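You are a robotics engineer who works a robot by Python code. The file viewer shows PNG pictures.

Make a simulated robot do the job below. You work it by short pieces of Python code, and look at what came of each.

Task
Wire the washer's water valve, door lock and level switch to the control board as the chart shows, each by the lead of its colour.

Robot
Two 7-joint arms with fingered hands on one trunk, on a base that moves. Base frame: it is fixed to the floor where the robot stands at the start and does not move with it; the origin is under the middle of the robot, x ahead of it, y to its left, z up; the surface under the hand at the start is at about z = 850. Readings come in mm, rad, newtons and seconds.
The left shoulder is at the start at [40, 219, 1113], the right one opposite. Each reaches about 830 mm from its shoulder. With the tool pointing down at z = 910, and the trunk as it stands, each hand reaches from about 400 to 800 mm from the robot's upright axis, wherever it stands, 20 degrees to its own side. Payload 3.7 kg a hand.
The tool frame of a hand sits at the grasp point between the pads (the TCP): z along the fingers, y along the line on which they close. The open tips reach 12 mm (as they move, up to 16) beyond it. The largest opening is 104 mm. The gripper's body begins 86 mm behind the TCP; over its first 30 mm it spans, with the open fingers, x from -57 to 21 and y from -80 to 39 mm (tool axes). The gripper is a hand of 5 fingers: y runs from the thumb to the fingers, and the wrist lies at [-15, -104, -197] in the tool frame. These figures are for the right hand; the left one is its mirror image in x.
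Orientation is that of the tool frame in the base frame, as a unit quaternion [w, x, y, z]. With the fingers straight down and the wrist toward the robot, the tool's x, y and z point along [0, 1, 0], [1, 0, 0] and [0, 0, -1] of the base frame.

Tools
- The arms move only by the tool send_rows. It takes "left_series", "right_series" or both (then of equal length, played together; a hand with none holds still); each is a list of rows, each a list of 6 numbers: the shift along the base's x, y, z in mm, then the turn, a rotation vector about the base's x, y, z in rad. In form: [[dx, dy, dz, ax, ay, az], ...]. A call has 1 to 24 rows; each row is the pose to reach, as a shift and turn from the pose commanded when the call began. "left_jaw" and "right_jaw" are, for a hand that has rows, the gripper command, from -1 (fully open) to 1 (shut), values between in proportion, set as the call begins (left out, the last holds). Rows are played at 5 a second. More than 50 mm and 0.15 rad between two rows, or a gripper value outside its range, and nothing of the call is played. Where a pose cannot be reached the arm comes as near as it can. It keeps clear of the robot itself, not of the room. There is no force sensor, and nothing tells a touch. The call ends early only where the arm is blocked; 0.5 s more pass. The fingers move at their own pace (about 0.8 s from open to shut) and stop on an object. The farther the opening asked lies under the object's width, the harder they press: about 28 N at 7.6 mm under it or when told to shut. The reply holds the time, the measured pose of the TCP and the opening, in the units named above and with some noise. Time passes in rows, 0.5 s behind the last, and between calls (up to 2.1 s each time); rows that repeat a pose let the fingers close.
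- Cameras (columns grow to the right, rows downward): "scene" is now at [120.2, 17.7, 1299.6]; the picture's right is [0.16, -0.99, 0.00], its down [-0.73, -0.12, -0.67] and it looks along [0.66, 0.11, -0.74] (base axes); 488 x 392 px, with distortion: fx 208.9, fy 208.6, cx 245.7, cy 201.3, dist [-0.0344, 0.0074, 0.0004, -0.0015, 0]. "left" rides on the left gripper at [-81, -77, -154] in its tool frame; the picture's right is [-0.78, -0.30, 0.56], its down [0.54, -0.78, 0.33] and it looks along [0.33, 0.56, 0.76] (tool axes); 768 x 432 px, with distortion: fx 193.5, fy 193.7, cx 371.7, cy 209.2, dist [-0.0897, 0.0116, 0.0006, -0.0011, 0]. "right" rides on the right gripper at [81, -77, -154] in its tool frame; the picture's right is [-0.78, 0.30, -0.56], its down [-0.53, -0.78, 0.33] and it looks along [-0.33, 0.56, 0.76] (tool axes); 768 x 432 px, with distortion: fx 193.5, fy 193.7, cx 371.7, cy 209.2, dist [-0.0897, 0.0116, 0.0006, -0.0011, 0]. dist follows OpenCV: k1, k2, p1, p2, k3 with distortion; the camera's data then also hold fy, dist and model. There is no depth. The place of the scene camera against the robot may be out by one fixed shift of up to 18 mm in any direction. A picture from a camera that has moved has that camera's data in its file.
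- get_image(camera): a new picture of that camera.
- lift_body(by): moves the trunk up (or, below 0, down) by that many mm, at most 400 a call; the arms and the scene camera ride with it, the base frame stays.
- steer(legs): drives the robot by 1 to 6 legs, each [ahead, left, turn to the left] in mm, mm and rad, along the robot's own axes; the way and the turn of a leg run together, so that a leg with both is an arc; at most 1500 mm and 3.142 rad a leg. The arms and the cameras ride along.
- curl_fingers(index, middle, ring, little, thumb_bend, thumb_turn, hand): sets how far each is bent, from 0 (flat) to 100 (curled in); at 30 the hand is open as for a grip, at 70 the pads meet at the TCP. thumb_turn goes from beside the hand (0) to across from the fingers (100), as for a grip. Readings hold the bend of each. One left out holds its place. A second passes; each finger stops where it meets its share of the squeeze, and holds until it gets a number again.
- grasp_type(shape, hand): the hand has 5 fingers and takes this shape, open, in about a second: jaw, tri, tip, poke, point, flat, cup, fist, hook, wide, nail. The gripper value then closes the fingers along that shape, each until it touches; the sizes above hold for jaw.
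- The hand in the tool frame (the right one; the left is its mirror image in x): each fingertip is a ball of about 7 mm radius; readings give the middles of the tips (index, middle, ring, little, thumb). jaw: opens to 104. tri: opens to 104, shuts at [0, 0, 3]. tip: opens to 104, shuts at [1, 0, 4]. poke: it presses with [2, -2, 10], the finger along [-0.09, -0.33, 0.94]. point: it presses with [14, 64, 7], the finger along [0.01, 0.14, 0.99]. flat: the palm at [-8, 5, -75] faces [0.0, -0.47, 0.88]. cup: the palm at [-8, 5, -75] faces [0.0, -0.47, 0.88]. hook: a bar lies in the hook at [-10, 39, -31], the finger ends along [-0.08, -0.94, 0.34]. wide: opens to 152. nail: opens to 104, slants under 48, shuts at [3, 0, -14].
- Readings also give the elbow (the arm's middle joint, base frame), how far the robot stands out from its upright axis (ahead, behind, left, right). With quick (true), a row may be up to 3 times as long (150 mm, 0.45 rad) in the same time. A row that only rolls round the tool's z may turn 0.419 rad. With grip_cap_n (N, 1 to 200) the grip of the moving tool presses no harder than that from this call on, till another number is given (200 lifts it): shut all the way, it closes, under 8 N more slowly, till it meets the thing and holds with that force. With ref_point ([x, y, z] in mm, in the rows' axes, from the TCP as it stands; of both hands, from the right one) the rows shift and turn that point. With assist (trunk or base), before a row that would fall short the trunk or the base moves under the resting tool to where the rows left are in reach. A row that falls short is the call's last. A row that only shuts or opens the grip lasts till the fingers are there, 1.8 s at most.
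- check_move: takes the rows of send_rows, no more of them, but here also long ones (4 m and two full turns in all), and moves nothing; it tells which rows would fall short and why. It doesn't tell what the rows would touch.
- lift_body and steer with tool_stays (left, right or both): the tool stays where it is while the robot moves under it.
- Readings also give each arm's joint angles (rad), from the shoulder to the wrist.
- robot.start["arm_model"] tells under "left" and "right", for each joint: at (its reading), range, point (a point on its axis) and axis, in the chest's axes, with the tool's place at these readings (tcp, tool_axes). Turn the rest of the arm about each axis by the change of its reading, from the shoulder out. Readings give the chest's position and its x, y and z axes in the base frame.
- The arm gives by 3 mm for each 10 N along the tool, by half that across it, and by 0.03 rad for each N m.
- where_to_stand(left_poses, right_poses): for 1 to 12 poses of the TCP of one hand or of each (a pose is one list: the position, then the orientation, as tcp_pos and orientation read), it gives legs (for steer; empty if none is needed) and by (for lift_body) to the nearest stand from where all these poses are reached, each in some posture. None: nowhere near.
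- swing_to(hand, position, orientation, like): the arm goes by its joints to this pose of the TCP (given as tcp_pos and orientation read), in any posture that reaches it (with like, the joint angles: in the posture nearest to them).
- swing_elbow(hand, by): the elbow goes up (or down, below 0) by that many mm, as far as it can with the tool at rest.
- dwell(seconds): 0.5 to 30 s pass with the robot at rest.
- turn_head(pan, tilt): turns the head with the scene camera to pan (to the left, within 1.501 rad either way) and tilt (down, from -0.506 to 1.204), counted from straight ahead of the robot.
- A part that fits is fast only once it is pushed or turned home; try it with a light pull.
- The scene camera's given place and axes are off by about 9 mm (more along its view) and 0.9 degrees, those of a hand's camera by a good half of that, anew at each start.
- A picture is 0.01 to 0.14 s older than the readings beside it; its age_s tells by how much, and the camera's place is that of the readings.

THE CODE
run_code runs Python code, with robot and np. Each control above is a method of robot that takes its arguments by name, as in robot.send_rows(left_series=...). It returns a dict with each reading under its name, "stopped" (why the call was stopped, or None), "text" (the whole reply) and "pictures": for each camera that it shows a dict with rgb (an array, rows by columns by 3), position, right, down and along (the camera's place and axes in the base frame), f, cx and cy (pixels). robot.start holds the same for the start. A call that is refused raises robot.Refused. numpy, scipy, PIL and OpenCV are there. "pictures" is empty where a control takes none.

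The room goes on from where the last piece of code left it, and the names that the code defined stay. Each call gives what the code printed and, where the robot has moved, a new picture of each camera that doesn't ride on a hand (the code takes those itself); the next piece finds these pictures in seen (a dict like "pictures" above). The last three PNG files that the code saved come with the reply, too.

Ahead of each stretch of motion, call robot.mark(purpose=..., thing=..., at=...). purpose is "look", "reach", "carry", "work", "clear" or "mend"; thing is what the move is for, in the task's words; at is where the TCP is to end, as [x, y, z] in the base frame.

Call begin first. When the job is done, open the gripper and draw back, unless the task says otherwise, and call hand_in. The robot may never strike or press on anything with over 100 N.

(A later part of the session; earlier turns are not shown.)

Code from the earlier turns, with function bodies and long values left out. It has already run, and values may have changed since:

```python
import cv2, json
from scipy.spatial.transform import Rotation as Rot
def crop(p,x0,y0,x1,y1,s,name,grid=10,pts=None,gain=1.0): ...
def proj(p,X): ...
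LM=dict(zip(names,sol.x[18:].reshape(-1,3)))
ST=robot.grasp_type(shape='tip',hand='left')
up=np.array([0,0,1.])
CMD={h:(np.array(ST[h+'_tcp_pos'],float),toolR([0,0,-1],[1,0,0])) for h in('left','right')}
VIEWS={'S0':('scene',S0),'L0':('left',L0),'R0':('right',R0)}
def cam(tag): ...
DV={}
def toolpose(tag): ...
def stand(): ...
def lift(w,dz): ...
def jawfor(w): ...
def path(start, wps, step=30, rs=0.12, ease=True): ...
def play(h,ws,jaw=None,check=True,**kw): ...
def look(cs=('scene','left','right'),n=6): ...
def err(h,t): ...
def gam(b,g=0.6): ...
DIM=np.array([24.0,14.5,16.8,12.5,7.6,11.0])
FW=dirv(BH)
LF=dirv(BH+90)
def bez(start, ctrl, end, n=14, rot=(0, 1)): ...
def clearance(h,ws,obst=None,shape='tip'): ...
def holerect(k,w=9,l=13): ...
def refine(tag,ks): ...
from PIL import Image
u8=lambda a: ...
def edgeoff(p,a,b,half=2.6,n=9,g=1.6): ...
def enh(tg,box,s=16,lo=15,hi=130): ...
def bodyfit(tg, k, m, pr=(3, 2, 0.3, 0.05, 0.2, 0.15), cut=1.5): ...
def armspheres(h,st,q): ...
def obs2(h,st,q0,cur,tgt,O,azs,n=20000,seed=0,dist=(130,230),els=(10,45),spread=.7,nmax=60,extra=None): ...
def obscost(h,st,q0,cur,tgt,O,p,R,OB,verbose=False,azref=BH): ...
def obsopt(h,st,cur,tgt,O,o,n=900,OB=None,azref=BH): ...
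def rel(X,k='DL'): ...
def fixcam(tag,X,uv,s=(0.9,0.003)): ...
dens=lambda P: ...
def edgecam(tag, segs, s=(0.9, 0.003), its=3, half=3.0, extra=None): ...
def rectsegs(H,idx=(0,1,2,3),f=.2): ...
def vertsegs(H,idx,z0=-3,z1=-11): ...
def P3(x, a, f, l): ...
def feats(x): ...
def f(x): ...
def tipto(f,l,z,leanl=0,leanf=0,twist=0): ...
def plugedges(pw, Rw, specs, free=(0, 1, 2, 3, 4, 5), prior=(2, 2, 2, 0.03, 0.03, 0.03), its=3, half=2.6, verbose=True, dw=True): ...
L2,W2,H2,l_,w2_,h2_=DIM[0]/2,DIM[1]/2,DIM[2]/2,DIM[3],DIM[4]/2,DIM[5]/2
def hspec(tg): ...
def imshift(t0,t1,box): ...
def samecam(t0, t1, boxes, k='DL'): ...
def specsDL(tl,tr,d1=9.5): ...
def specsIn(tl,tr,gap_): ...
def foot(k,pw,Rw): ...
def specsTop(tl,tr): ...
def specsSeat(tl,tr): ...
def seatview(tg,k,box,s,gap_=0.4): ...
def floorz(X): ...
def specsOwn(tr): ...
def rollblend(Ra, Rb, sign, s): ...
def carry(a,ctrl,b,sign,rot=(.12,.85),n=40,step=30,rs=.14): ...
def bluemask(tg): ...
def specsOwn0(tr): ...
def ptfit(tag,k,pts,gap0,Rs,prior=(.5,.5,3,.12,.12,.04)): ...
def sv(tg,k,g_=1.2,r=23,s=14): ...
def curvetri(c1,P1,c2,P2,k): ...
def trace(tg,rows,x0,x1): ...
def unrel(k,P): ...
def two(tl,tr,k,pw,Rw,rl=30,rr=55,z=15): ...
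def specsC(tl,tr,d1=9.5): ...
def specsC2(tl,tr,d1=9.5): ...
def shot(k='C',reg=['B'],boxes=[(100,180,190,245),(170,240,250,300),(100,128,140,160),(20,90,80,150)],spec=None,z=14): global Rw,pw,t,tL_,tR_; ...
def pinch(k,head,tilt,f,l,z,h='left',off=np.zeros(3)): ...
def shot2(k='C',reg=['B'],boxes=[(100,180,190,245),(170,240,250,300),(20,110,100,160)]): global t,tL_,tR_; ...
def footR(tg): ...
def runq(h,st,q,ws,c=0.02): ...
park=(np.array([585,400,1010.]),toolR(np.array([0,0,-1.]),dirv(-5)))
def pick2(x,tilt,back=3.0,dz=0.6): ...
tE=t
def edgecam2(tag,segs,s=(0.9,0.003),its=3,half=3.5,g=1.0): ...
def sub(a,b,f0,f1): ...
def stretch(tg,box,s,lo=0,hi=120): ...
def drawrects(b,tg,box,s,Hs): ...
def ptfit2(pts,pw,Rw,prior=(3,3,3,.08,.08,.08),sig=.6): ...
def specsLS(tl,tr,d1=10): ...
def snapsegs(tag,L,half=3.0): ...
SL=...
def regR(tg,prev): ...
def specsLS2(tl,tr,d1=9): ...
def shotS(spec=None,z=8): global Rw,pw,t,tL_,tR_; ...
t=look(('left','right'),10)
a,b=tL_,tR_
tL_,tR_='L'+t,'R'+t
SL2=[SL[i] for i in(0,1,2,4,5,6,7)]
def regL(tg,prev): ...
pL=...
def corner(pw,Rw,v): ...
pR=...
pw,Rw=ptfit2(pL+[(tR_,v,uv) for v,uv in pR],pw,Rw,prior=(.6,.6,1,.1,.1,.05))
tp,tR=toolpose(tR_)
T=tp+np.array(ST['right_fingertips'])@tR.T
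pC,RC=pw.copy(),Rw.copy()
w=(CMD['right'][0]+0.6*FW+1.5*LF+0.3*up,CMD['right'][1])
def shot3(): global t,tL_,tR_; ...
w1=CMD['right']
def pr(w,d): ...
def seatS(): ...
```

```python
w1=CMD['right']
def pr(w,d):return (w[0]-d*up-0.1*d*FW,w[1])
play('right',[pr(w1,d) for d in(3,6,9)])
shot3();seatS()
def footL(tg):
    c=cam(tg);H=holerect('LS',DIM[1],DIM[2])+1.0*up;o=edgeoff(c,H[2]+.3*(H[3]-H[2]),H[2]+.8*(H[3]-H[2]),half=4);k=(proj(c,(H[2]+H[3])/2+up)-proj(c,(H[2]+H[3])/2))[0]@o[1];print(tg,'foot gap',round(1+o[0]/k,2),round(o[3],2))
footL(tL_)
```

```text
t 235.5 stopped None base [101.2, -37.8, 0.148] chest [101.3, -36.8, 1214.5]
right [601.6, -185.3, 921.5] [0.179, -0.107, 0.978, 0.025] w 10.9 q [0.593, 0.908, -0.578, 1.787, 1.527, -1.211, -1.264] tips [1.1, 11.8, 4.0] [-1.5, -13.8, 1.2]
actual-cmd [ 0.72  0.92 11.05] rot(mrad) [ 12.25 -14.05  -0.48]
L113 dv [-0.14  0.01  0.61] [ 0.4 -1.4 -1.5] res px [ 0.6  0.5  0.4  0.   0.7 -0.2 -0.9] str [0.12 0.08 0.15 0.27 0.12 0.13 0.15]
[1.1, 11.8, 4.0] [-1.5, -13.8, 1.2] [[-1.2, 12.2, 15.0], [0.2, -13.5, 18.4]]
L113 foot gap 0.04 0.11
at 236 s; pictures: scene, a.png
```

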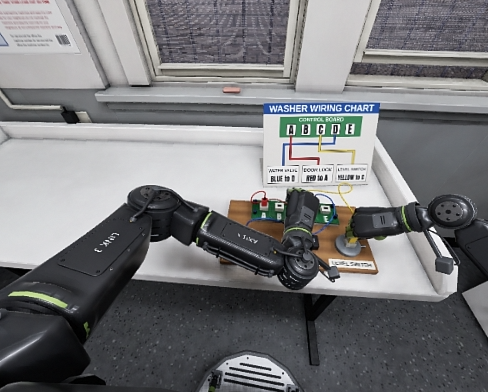

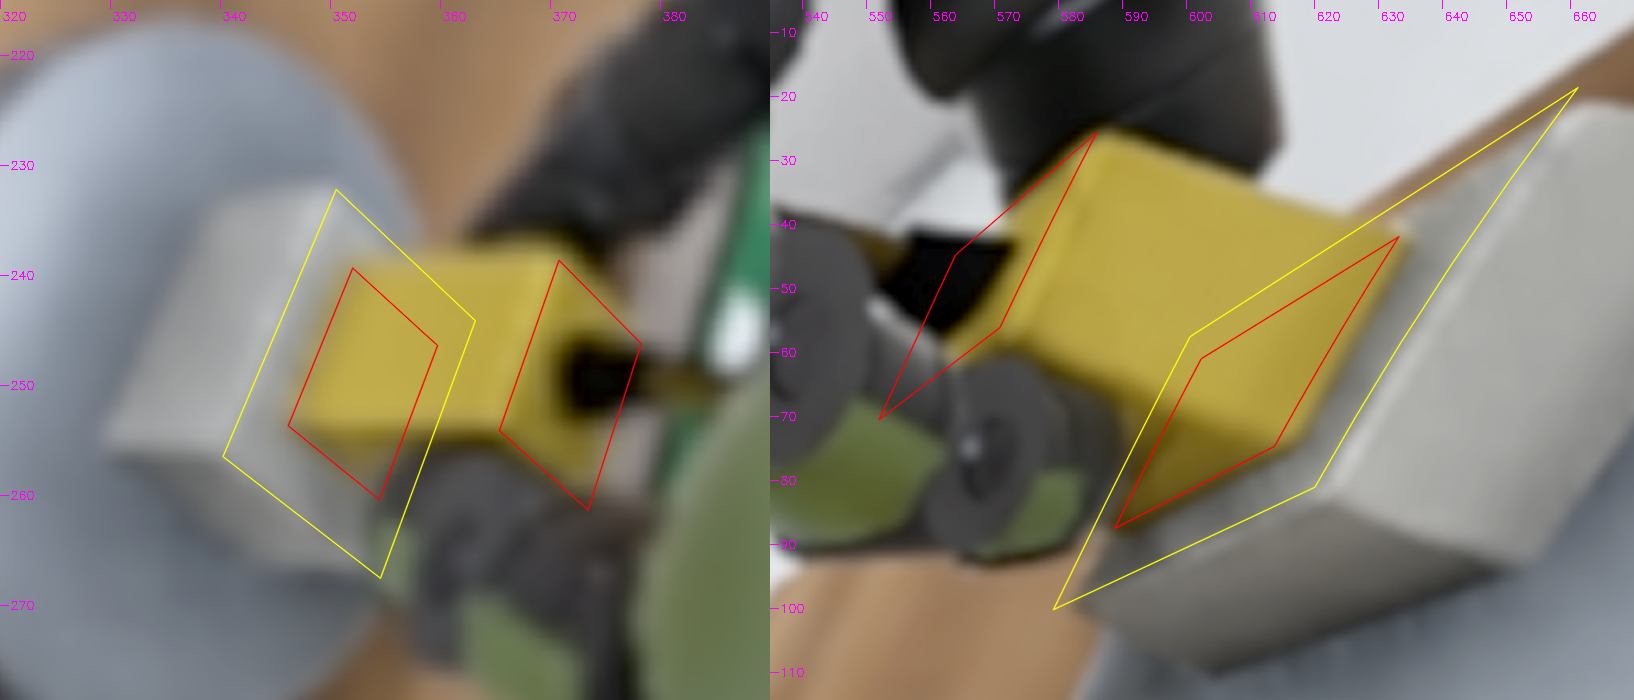

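```python
w1=CMD['right'];tPrev=tL_
play('right',[pr(w1,2.5)])
shot3();footL(tL_)
w1=CMD['right']
robot.mark(purpose='work',thing='light pull on the yellow plug in the level switch',at=lift(w1,16)[0].tolist())
def pu(d):return (w1[0]+d*up+0.09*d*FW+0.02*d*LF,w1[1])
play('right',[pu(6),pu(12),pu(16)])
shot3();footL(tL_);seatS()
```

```text
t 235.9 stopped None base [101.2, -37.8, 0.148] chest [100.9, -36.8, 1214.5]
right [601.3, -185.4, 921.1] [0.18, -0.106, 0.977, 0.027] w 10.9 q [0.59, 0.909, -0.576, 1.789, 1.527, -1.206, -1.267] tips [1.1, 11.8, 4.0] [-1.5, -13.8, 1.2]
actual-cmd [ 1.07  0.73 12.59] rot(mrad) [ 15.1  -14.44  -0.15]
L114 dv [ 0.02 -0.02  0.69] [ 0.3 -1.4 -1.4] res px [ 0.7  0.4  0.4  0.1  0.7 -0.2 -0.9] str [0.13 0.09 0.16 0.27 0.12 0.13 0.15]
[1.1, 11.8, 4.0] [-1.5, -13.8, 1.2] [[-1.1, 11.9, 14.1], [0.3, -13.7, 17.4]]
L114 foot gap 0.04 0.12
t 236.8 stopped None base [101.2, -37.7, 0.148] chest [105.1, -36.3, 1214.7]
right [601.0, -186.4, 921.9] [0.171, -0.108, 0.979, 0.023] w 10.3 q [0.604, 0.909, -0.579, 1.791, 1.532, -1.23, -1.251] tips [1.2, 13.1, 3.7] [0.4, -14.3, 2.1]
actual-cmd [-0.32 -0.02 -1.31] rot(mrad) [5.93 0.63 2.83]
L115 dv [ 0.53 -0.37 -0.17] [ 1.5 -0.6 -0.4] res px [-0.4  0.8  0.5 -0.1  0.3 -0.3 -0.7] str [0.13 0.09 0.14 0.25 0.11 0.12 0.15]
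[1.2, 13.1, 3.7] [0.4, -14.3, 2.1] [[-1.5, 13.1, 16.4], [-1.3, -14.3, 18.0]]
L115 foot gap 0.13 0.12
at 237 s; pictures: scene, a.png
```

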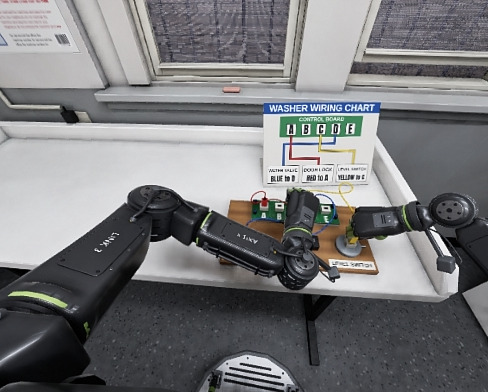

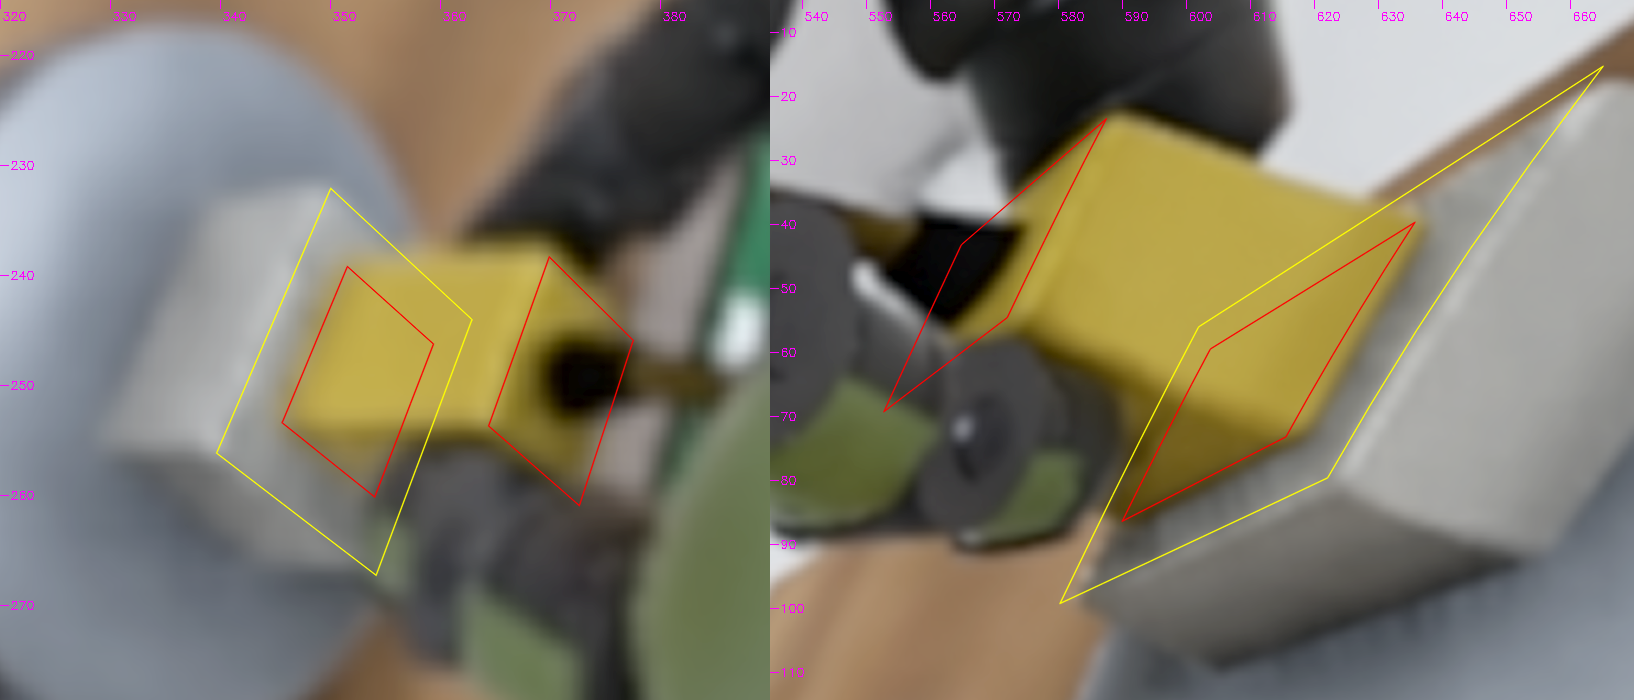

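```python
play('right',[lift(CMD['right'],2)])
shot3();footL(tL_)
Image.fromarray(np.vstack([gam(np.clip(VIEWS[c+t][1]['rgb'],0,255)) for c in 'RL'])).save('c.png')
```

```text
t 237.2 stopped None base [101.2, -37.7, 0.148] chest [105.5, -36.5, 1214.8]
right [600.9, -186.3, 922.3] [0.172, -0.108, 0.979, 0.022] w 10.0 q [0.606, 0.909, -0.581, 1.794, 1.529, -1.232, -1.246] tips [0.7, 12.3, 4.4] [0.4, -14.3, 2.1]
actual-cmd [ 0.15 -0.05 -4.12] rot(mrad) [3.74 3.2  2.15]
L116 dv [ 0.29 -0.39 -0.2 ] [ 1.6 -0.6 -0.7] res px [-0.3  0.8  0.6 -0.1  0.3 -0.2 -0.8] str [0.13 0.08 0.15 0.25 0.12 0.14 0.15]
[0.7, 12.3, 4.4] [0.4, -14.3, 2.1] [[-0.4, 12.1, 15.0], [-0.8, -14.5, 17.2]]
L116 foot gap 0.11 0.12
at 237 s; pictures: scene, c.png
```

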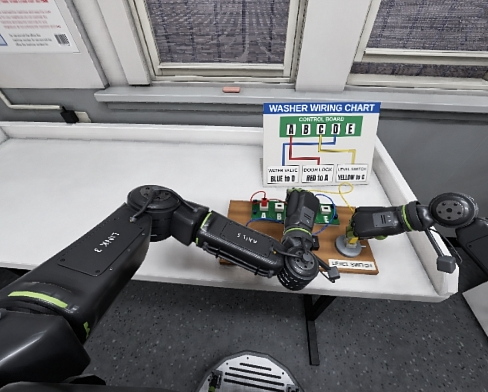

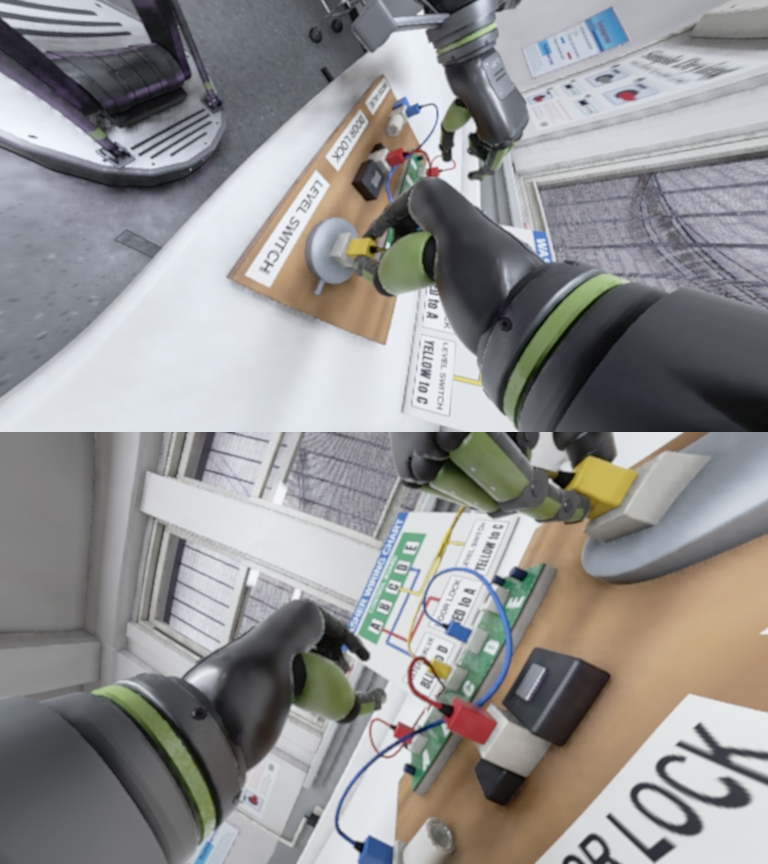

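```python
cur=CMD['right'];w0=lift(cur,-2)
endR=(np.array([500,-270,1075.]),cur[1])
ws=path(w0,bez(w0,[w0[0]-70*cur[1][:,2],w0[0]-140*cur[1][:,2]+[-10,-20,0]],endR,n=24),step=28)
mm,ee,Q=runq('right',stand(),np.array(ST['right_joint angles']),ws);print(len(ws),round(mm,2),round(ee),np.round(Q[-1],2),np.round([w[0] for w in ws]).tolist())
if mm<.15 or ee>3:
    endR=(np.array([540,-250,1060.]),cur[1]);ws=path(w0,bez(w0,[w0[0]-60*cur[1][:,2],w0[0]-120*cur[1][:,2]+[0,-15,0]],endR,n=24),step=28)
    mm,ee,Q=runq('right',stand(),np.array(ST['right_joint angles']),ws);print(len(ws),round(mm,2),round(ee),np.round(Q[-1],2))
robot.mark(purpose='clear',thing='yellow lead, second plug in the level switch',at=endR[0].tolist())
play('right',[w0]*2+ws,jaw=jawfor(40),grip_cap_n=200)
t=look(n=10);a=tL_;tL_='L'+t;regL(tL_,a);footL(tL_)
Image.fromarray(cv2.resize(gam(np.clip(VIEWS[tL_][1]['rgb'][:,330:],0,255),.75),None,fx=2.8,fy=2.8,interpolation=cv2.INTER_CUBIC)).save('a.png')
Image.fromarray(cv2.resize(gam(np.clip(VIEWS['R'+t][1]['rgb'],0,255),.75),None,fx=1.8,fy=1.8,interpolation=cv2.INTER_CUBIC)).save('b.png')
```

```text
9 0.38 0 [ 0.7   1.55 -0.5   2.13  2.1  -1.16 -1.24] [[596.0, -186.0, 937.0], [586.0, -190.0, 961.0], [576.0, -196.0, 985.0], [564.0, -204.0, 1008.0], [551.0, -215.0, 1028.0], [537.0, -229.0, 1046.0], [522.0, -245.0, 1061.0], [506.0, -263.0, 1072.0], [500.0, -270.0, 1075.0]]
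t 239.9 stopped None base [101.2, -37.7, 0.148] chest [102.3, -36.7, 1214.7]
right [500.2, -269.4, 1073.1] [0.173, -0.109, 0.979, 0.021] w 42.6 q [0.321, 1.602, -0.155, 2.133, 2.149, -1.129, -1.279] tips [-0.2, 27.7, 3.4] [0.3, -28.0, 3.8]
L117 dv [ 0.68 -0.35 -0.81] [ 1.7 -0.2 -0.7] res px [ 0.4  0.5  0.6 -0.1  0.7 -0.3 -0.8] str [0.17 0.17 0.28 0.21 0.13 0.19 0.19]
L117 foot gap -0.69 0.19
at 240 s; pictures: scene, a.png, b.png
```

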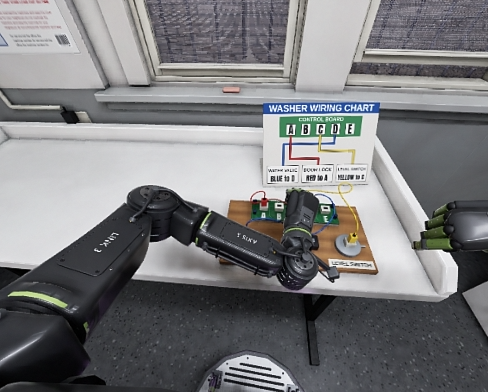

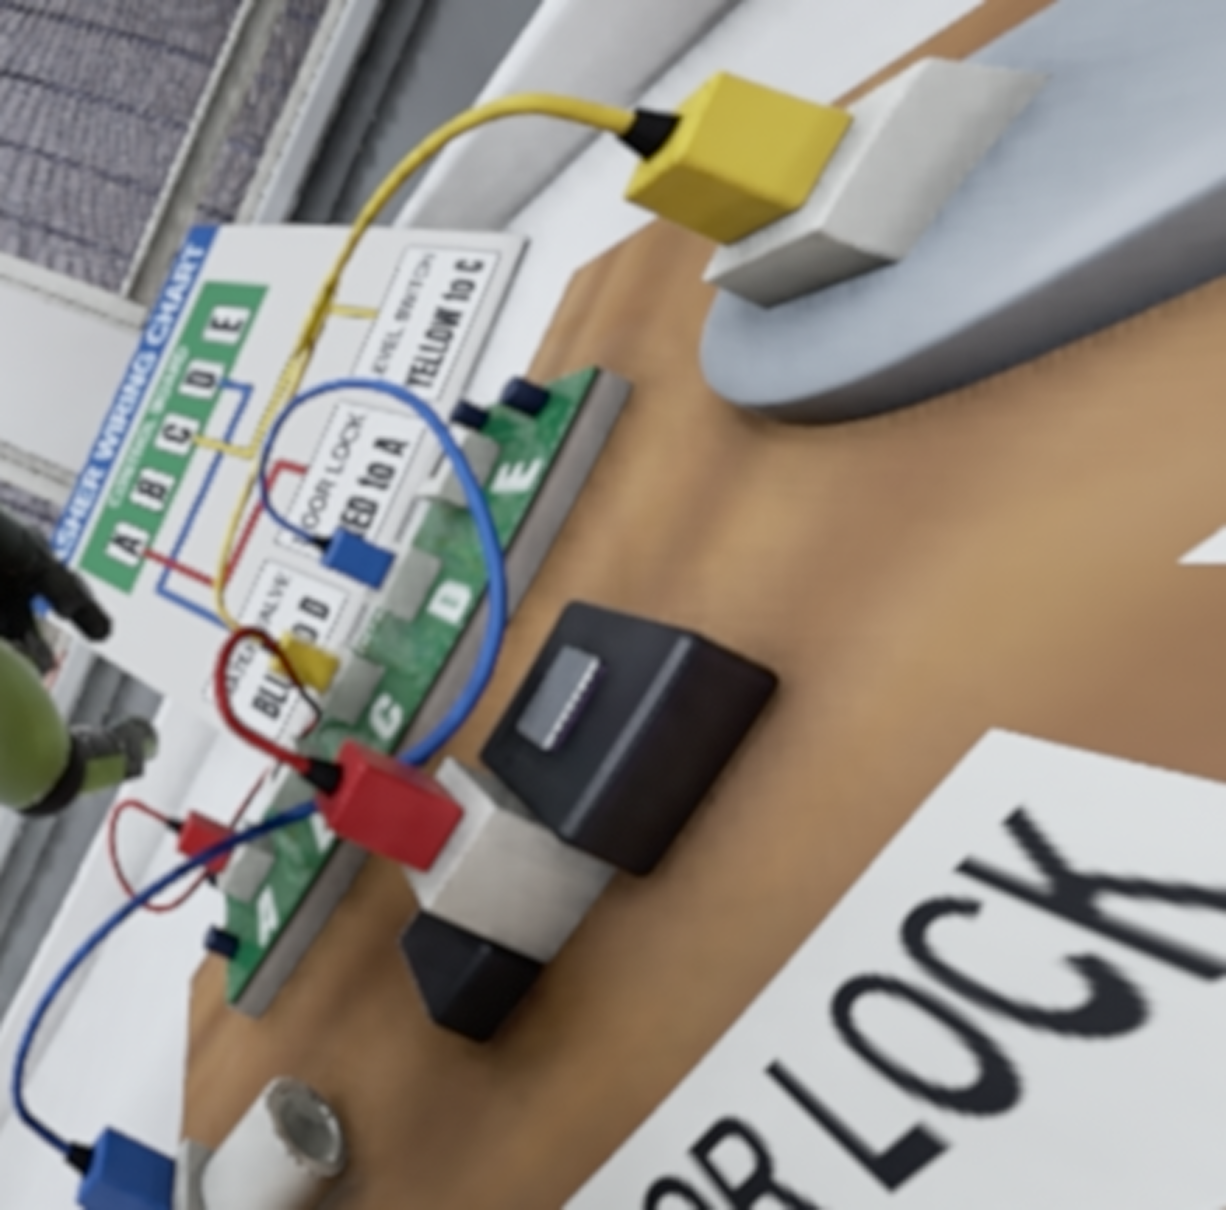

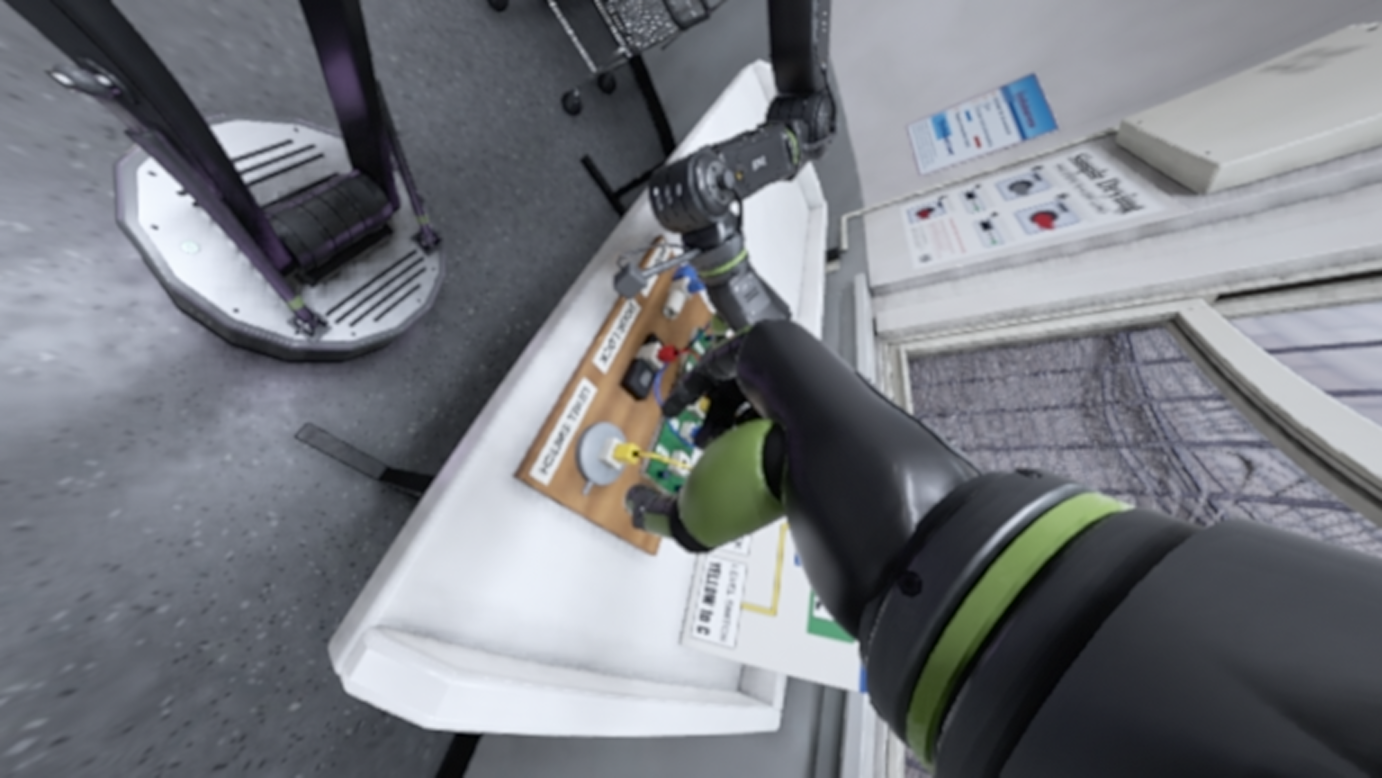

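```python
tLS=tL_
cur=CMD['left'];endL=(np.array([545,270,1075.]),Rot.from_rotvec([-.25,0,0]).as_matrix()@cur[1])
ws=path(cur,bez(cur,[cur[0]+[-15,20,70],[570,170,1080]],endL,n=24),step=35)
mm,ee,Q=runq('left',stand(),np.array(ST['left_joint angles']),ws);cl=clearance('left',ws);print(len(ws),round(mm,2),round(ee),np.round(Q[-1],2),cl)
assert ee<3 and mm>.1 and min(c[1] for c in cl)>25
robot.mark(purpose='clear',thing='the wired board',at=endL[0].tolist())
play('left',ws,jaw=jawfor(42))
t=look(n=10)
Image.fromarray(gam(crop(cam('S'+t),205,95,400,290,6,None,grid=0),0.8)).save('a.png')
Image.fromarray(cv2.resize(gam(np.clip(VIEWS['L'+t][1]['rgb'],0,255),.75),None,fx=1.9,fy=1.9,interpolation=cv2.INTER_CUBIC)).save('b.png')
print({k:np.round(proj(cam('L'+t),LM[k])[0]).tolist() for k in('A','B','C','D','E','WV','DL','LS')})
```

```text
11 0.07 0 [ 0.31  1.06 -0.54  2.44 -0.21 -1.03  0.94] [(83, 40), (105, 51), (119, 57), (130, 68), (139, 80), (145, 97), (149, 118), (194, 138), (205, 160), (205, 184), (205, 193)]
Traceback (most recent call last):
  File "code243", line 5, in <module>
    assert ee<3 and mm>.1 and min(c[1] for c in cl)>25
           ^^^^^^^^^^^^^^^^^^^^^^^^^^^^^^^^^^^^^^^^^^^
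AssertionError
at 240 s; pictures: none, as the robot has not moved
```

```python
rv=Rot.from_matrix(park[1]@cur[1].T).as_rotvec()
for e_,f_ in(((560,270,1060),.7),((560,280,1050),1.0),((590,260,1060),.8)):
    endL=(np.array(e_,float),Rot.from_rotvec(rv*f_).as_matrix()@cur[1])
    ws=path(cur,bez(cur,[cur[0]+[-10,20,70],[585,160,1075]],endL,n=24,rot=(.1,1)),step=35)
    mm,ee,Q=runq('left',stand(),np.array(ST['left_joint angles']),ws);cl=clearance('left',ws);print(len(ws),round(mm,2),round(ee),np.round(Q[-1],2),cl)
    if ee<3 and mm>.15 and min(c[1] for c in cl)>25:break
else:raise Exception('none')
robot.mark(purpose='clear',thing='the wired board',at=endL[0].tolist())
play('left',ws,jaw=jawfor(42))
t=look(n=10)
Image.fromarray(gam(crop(cam('S'+t),205,95,400,290,6,None,grid=0),0.8)).save('a.png')
Image.fromarray(cv2.resize(gam(np.clip(VIEWS['L'+t][1]['rgb'],0,255),.75),None,fx=1.9,fy=1.9,interpolation=cv2.INTER_CUBIC)).save('b.png')
print({k:np.round(proj(cam('L'+t),LM[k])[0]).tolist() for k in('A','B','C','D','E','WV','DL','LS')})
```

```text
11 0.27 0 [ 0.98  1.04 -0.82  2.19  0.76 -1.34  0.66] [(83, 41), (107, 53), (125, 61), (138, 72), (148, 84), (155, 99), (160, 118), (192, 136), (199, 157), (197, 179), (196, 186)]
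t 242.5 stopped None base [101.2, -37.7, 0.148] chest [102.4, -35.6, 1216.5]
left [561.8, 272.8, 1060.3] [0.029, 0.737, 0.66, 0.144] w 39.7 q [1.408, 1.145, -1.344, 2.197, 0.799, -1.171, 0.846] tips [0.2, 27.6, 4.5] [0.3, -29.8, 3.3]
{'A': [507.0, 147.0], 'B': [527.0, 120.0], 'C': [547.0, 94.0], 'D': [566.0, 68.0], 'E': [587.0, 40.0], 'WV': [571.0, 208.0], 'DL': [670.0, 94.0], 'LS': [1246.0, -316.0]}
at 242 s; pictures: scene, a.png, b.png
```

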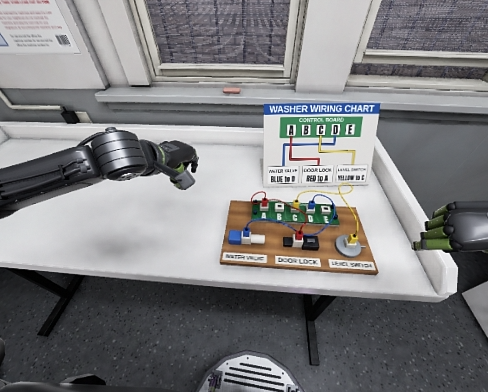

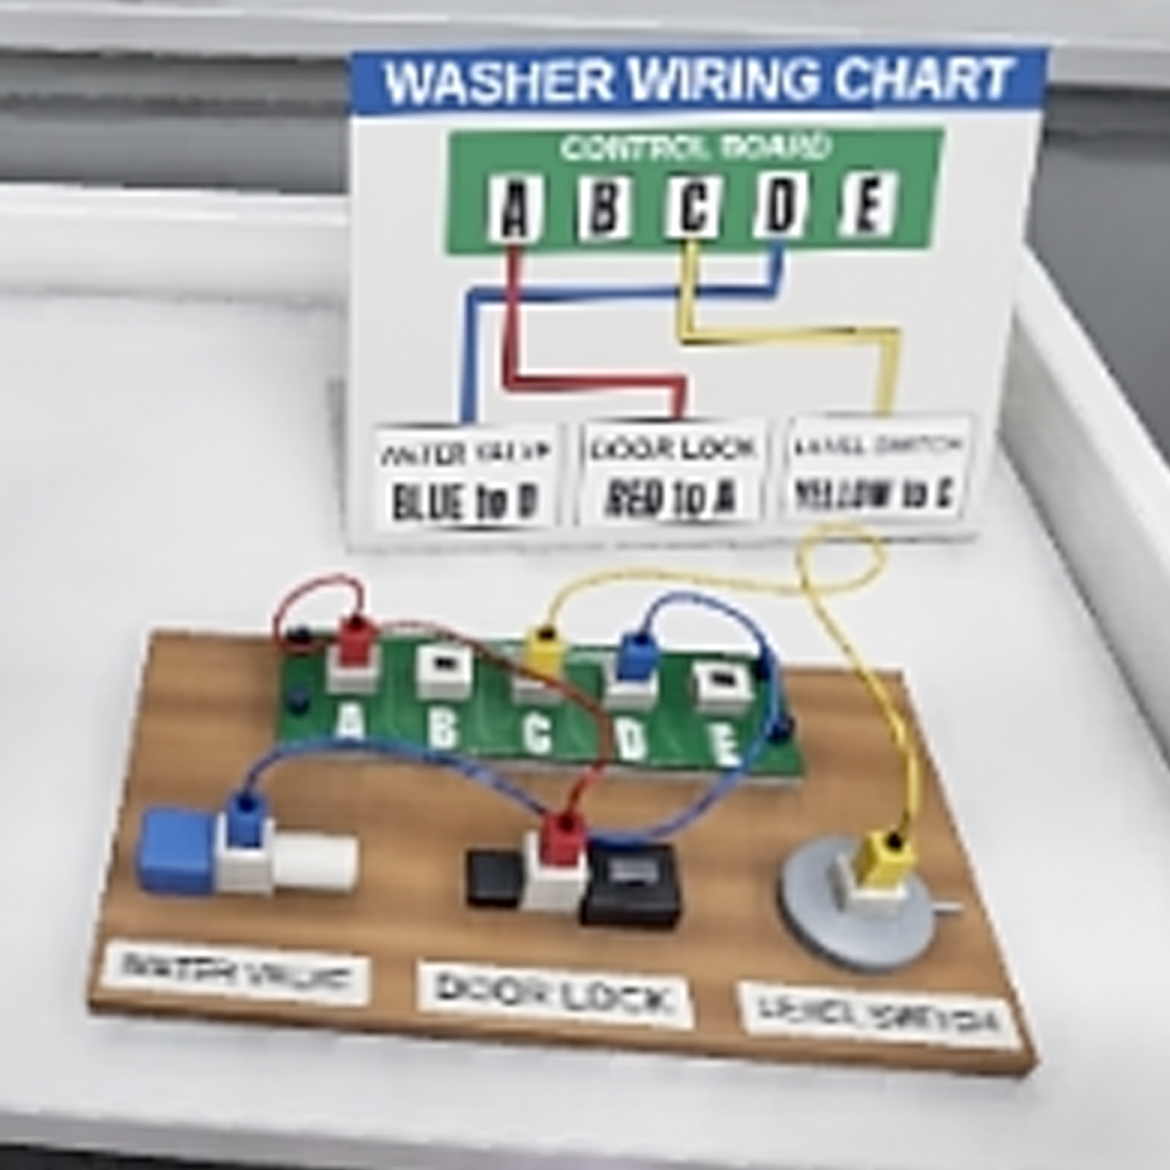

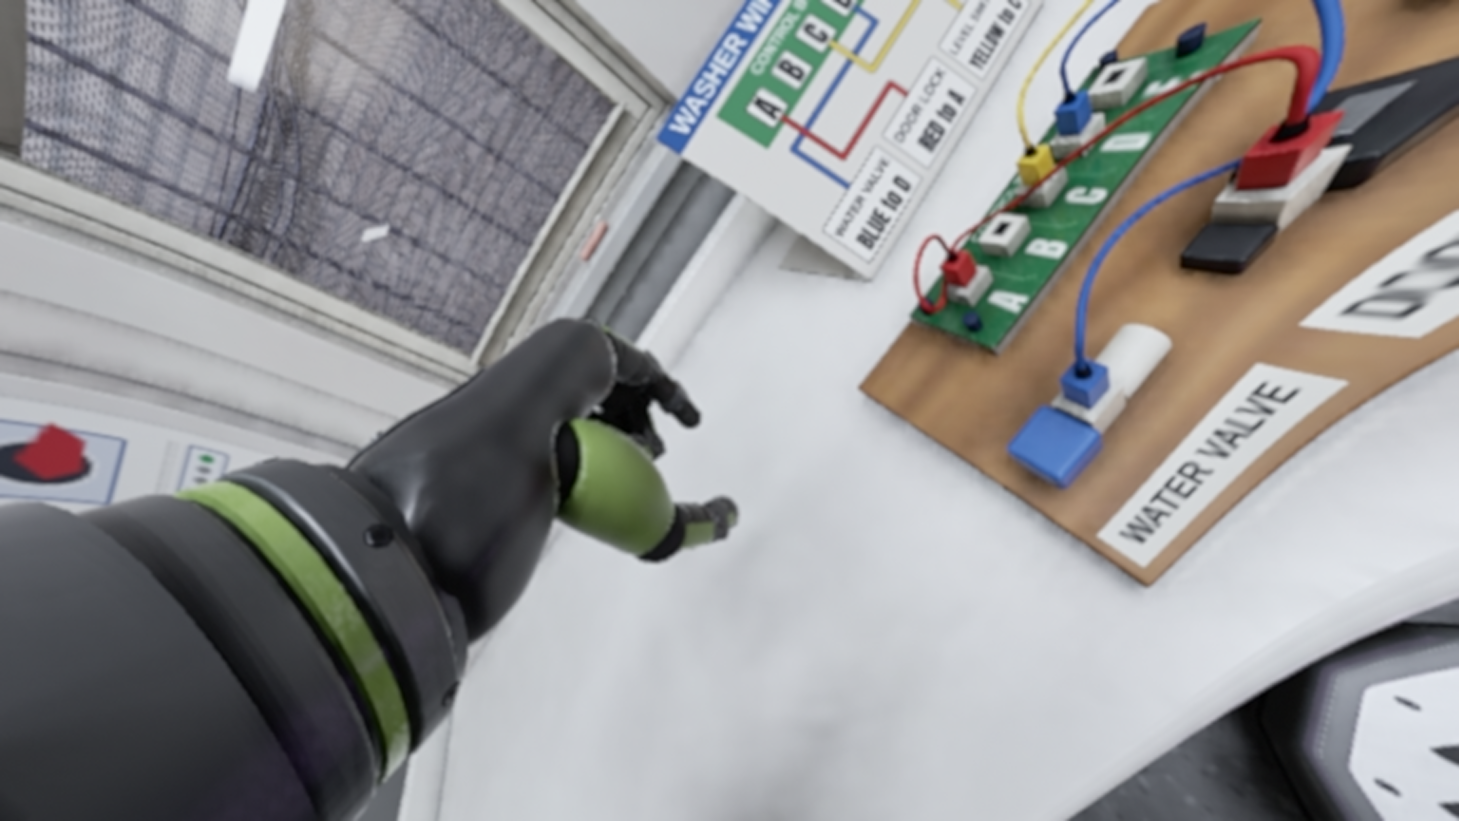

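```python
tf='L'+t;refine(tf,['B','E'])
def tile(tg,k,mm=30):
    c=cam(tg);u,v=proj(c,LM[k]+8*up)[0];r=max(14,int(np.linalg.norm(proj(c,LM[k]+mm*LF)[0]-proj(c,LM[k]-mm*LF)[0])/2));r=min(r,60)
    b=gam(crop(c,int(u)-r,int(v)-r,int(u)+r,int(v)+r,190/r,None,grid=0),.75);b=cv2.resize(b,(380,380));cv2.putText(b,k+' '+tg,(6,20),0,.6,(255,0,255),2);return b
row1=[tile(tf,k) for k in('WV','DL','A','C')];row2=[tile(tLS,'LS',22),tile(tLS,'DL'),tile(tLS,'D',38),tile(tLS,'C',38)];row3=[tile(tf,'D'),tile('R'+tE,'WV',26),tile(tLS,'A',38),tile('R97','D',22)]
Image.fromarray(np.vstack([np.hstack(r) for r in(row1,row2,row3)])).save('a.png')
```

```text
L118 B shift 1.32 [-0.31 -0.51]
L118 E shift 2.29 [-1.44 -0.1 ]
dv [-0.14  0.46 -0.21] [0.92 1.33 2.33] res px [-0.34  0.18  0.28 -0.06]
at 242 s; pictures: a.png
```

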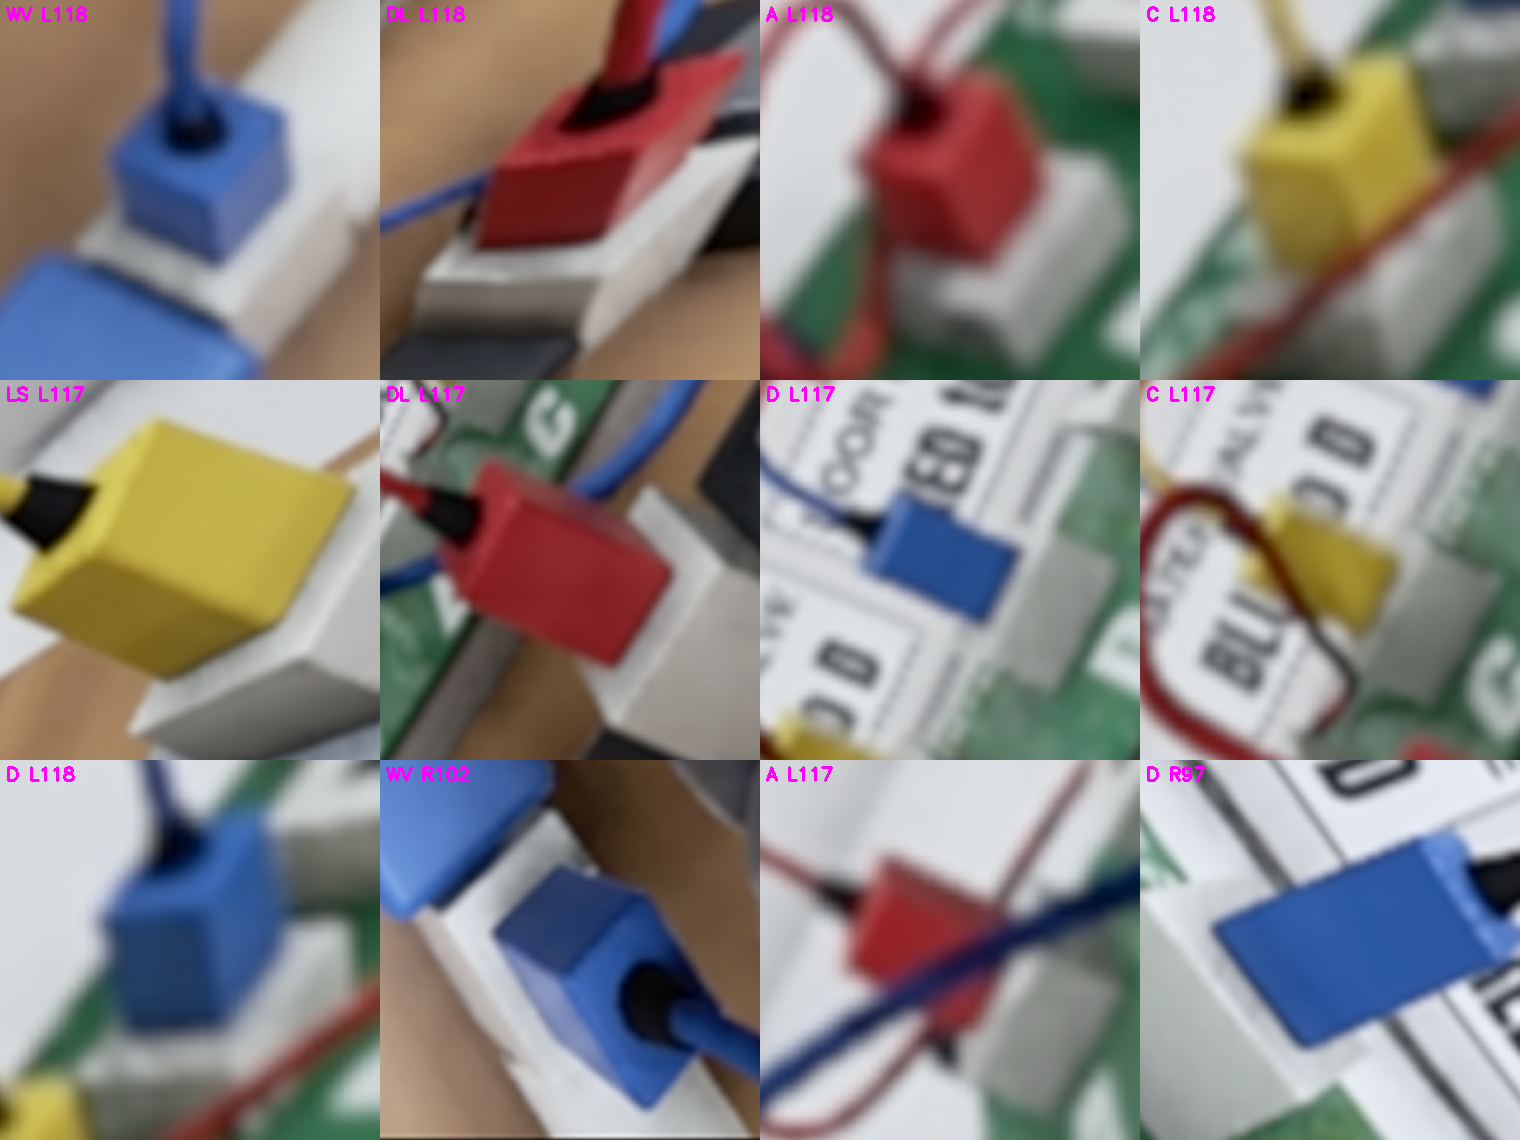

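Request:
hand_in()

```text
Handed in.
```

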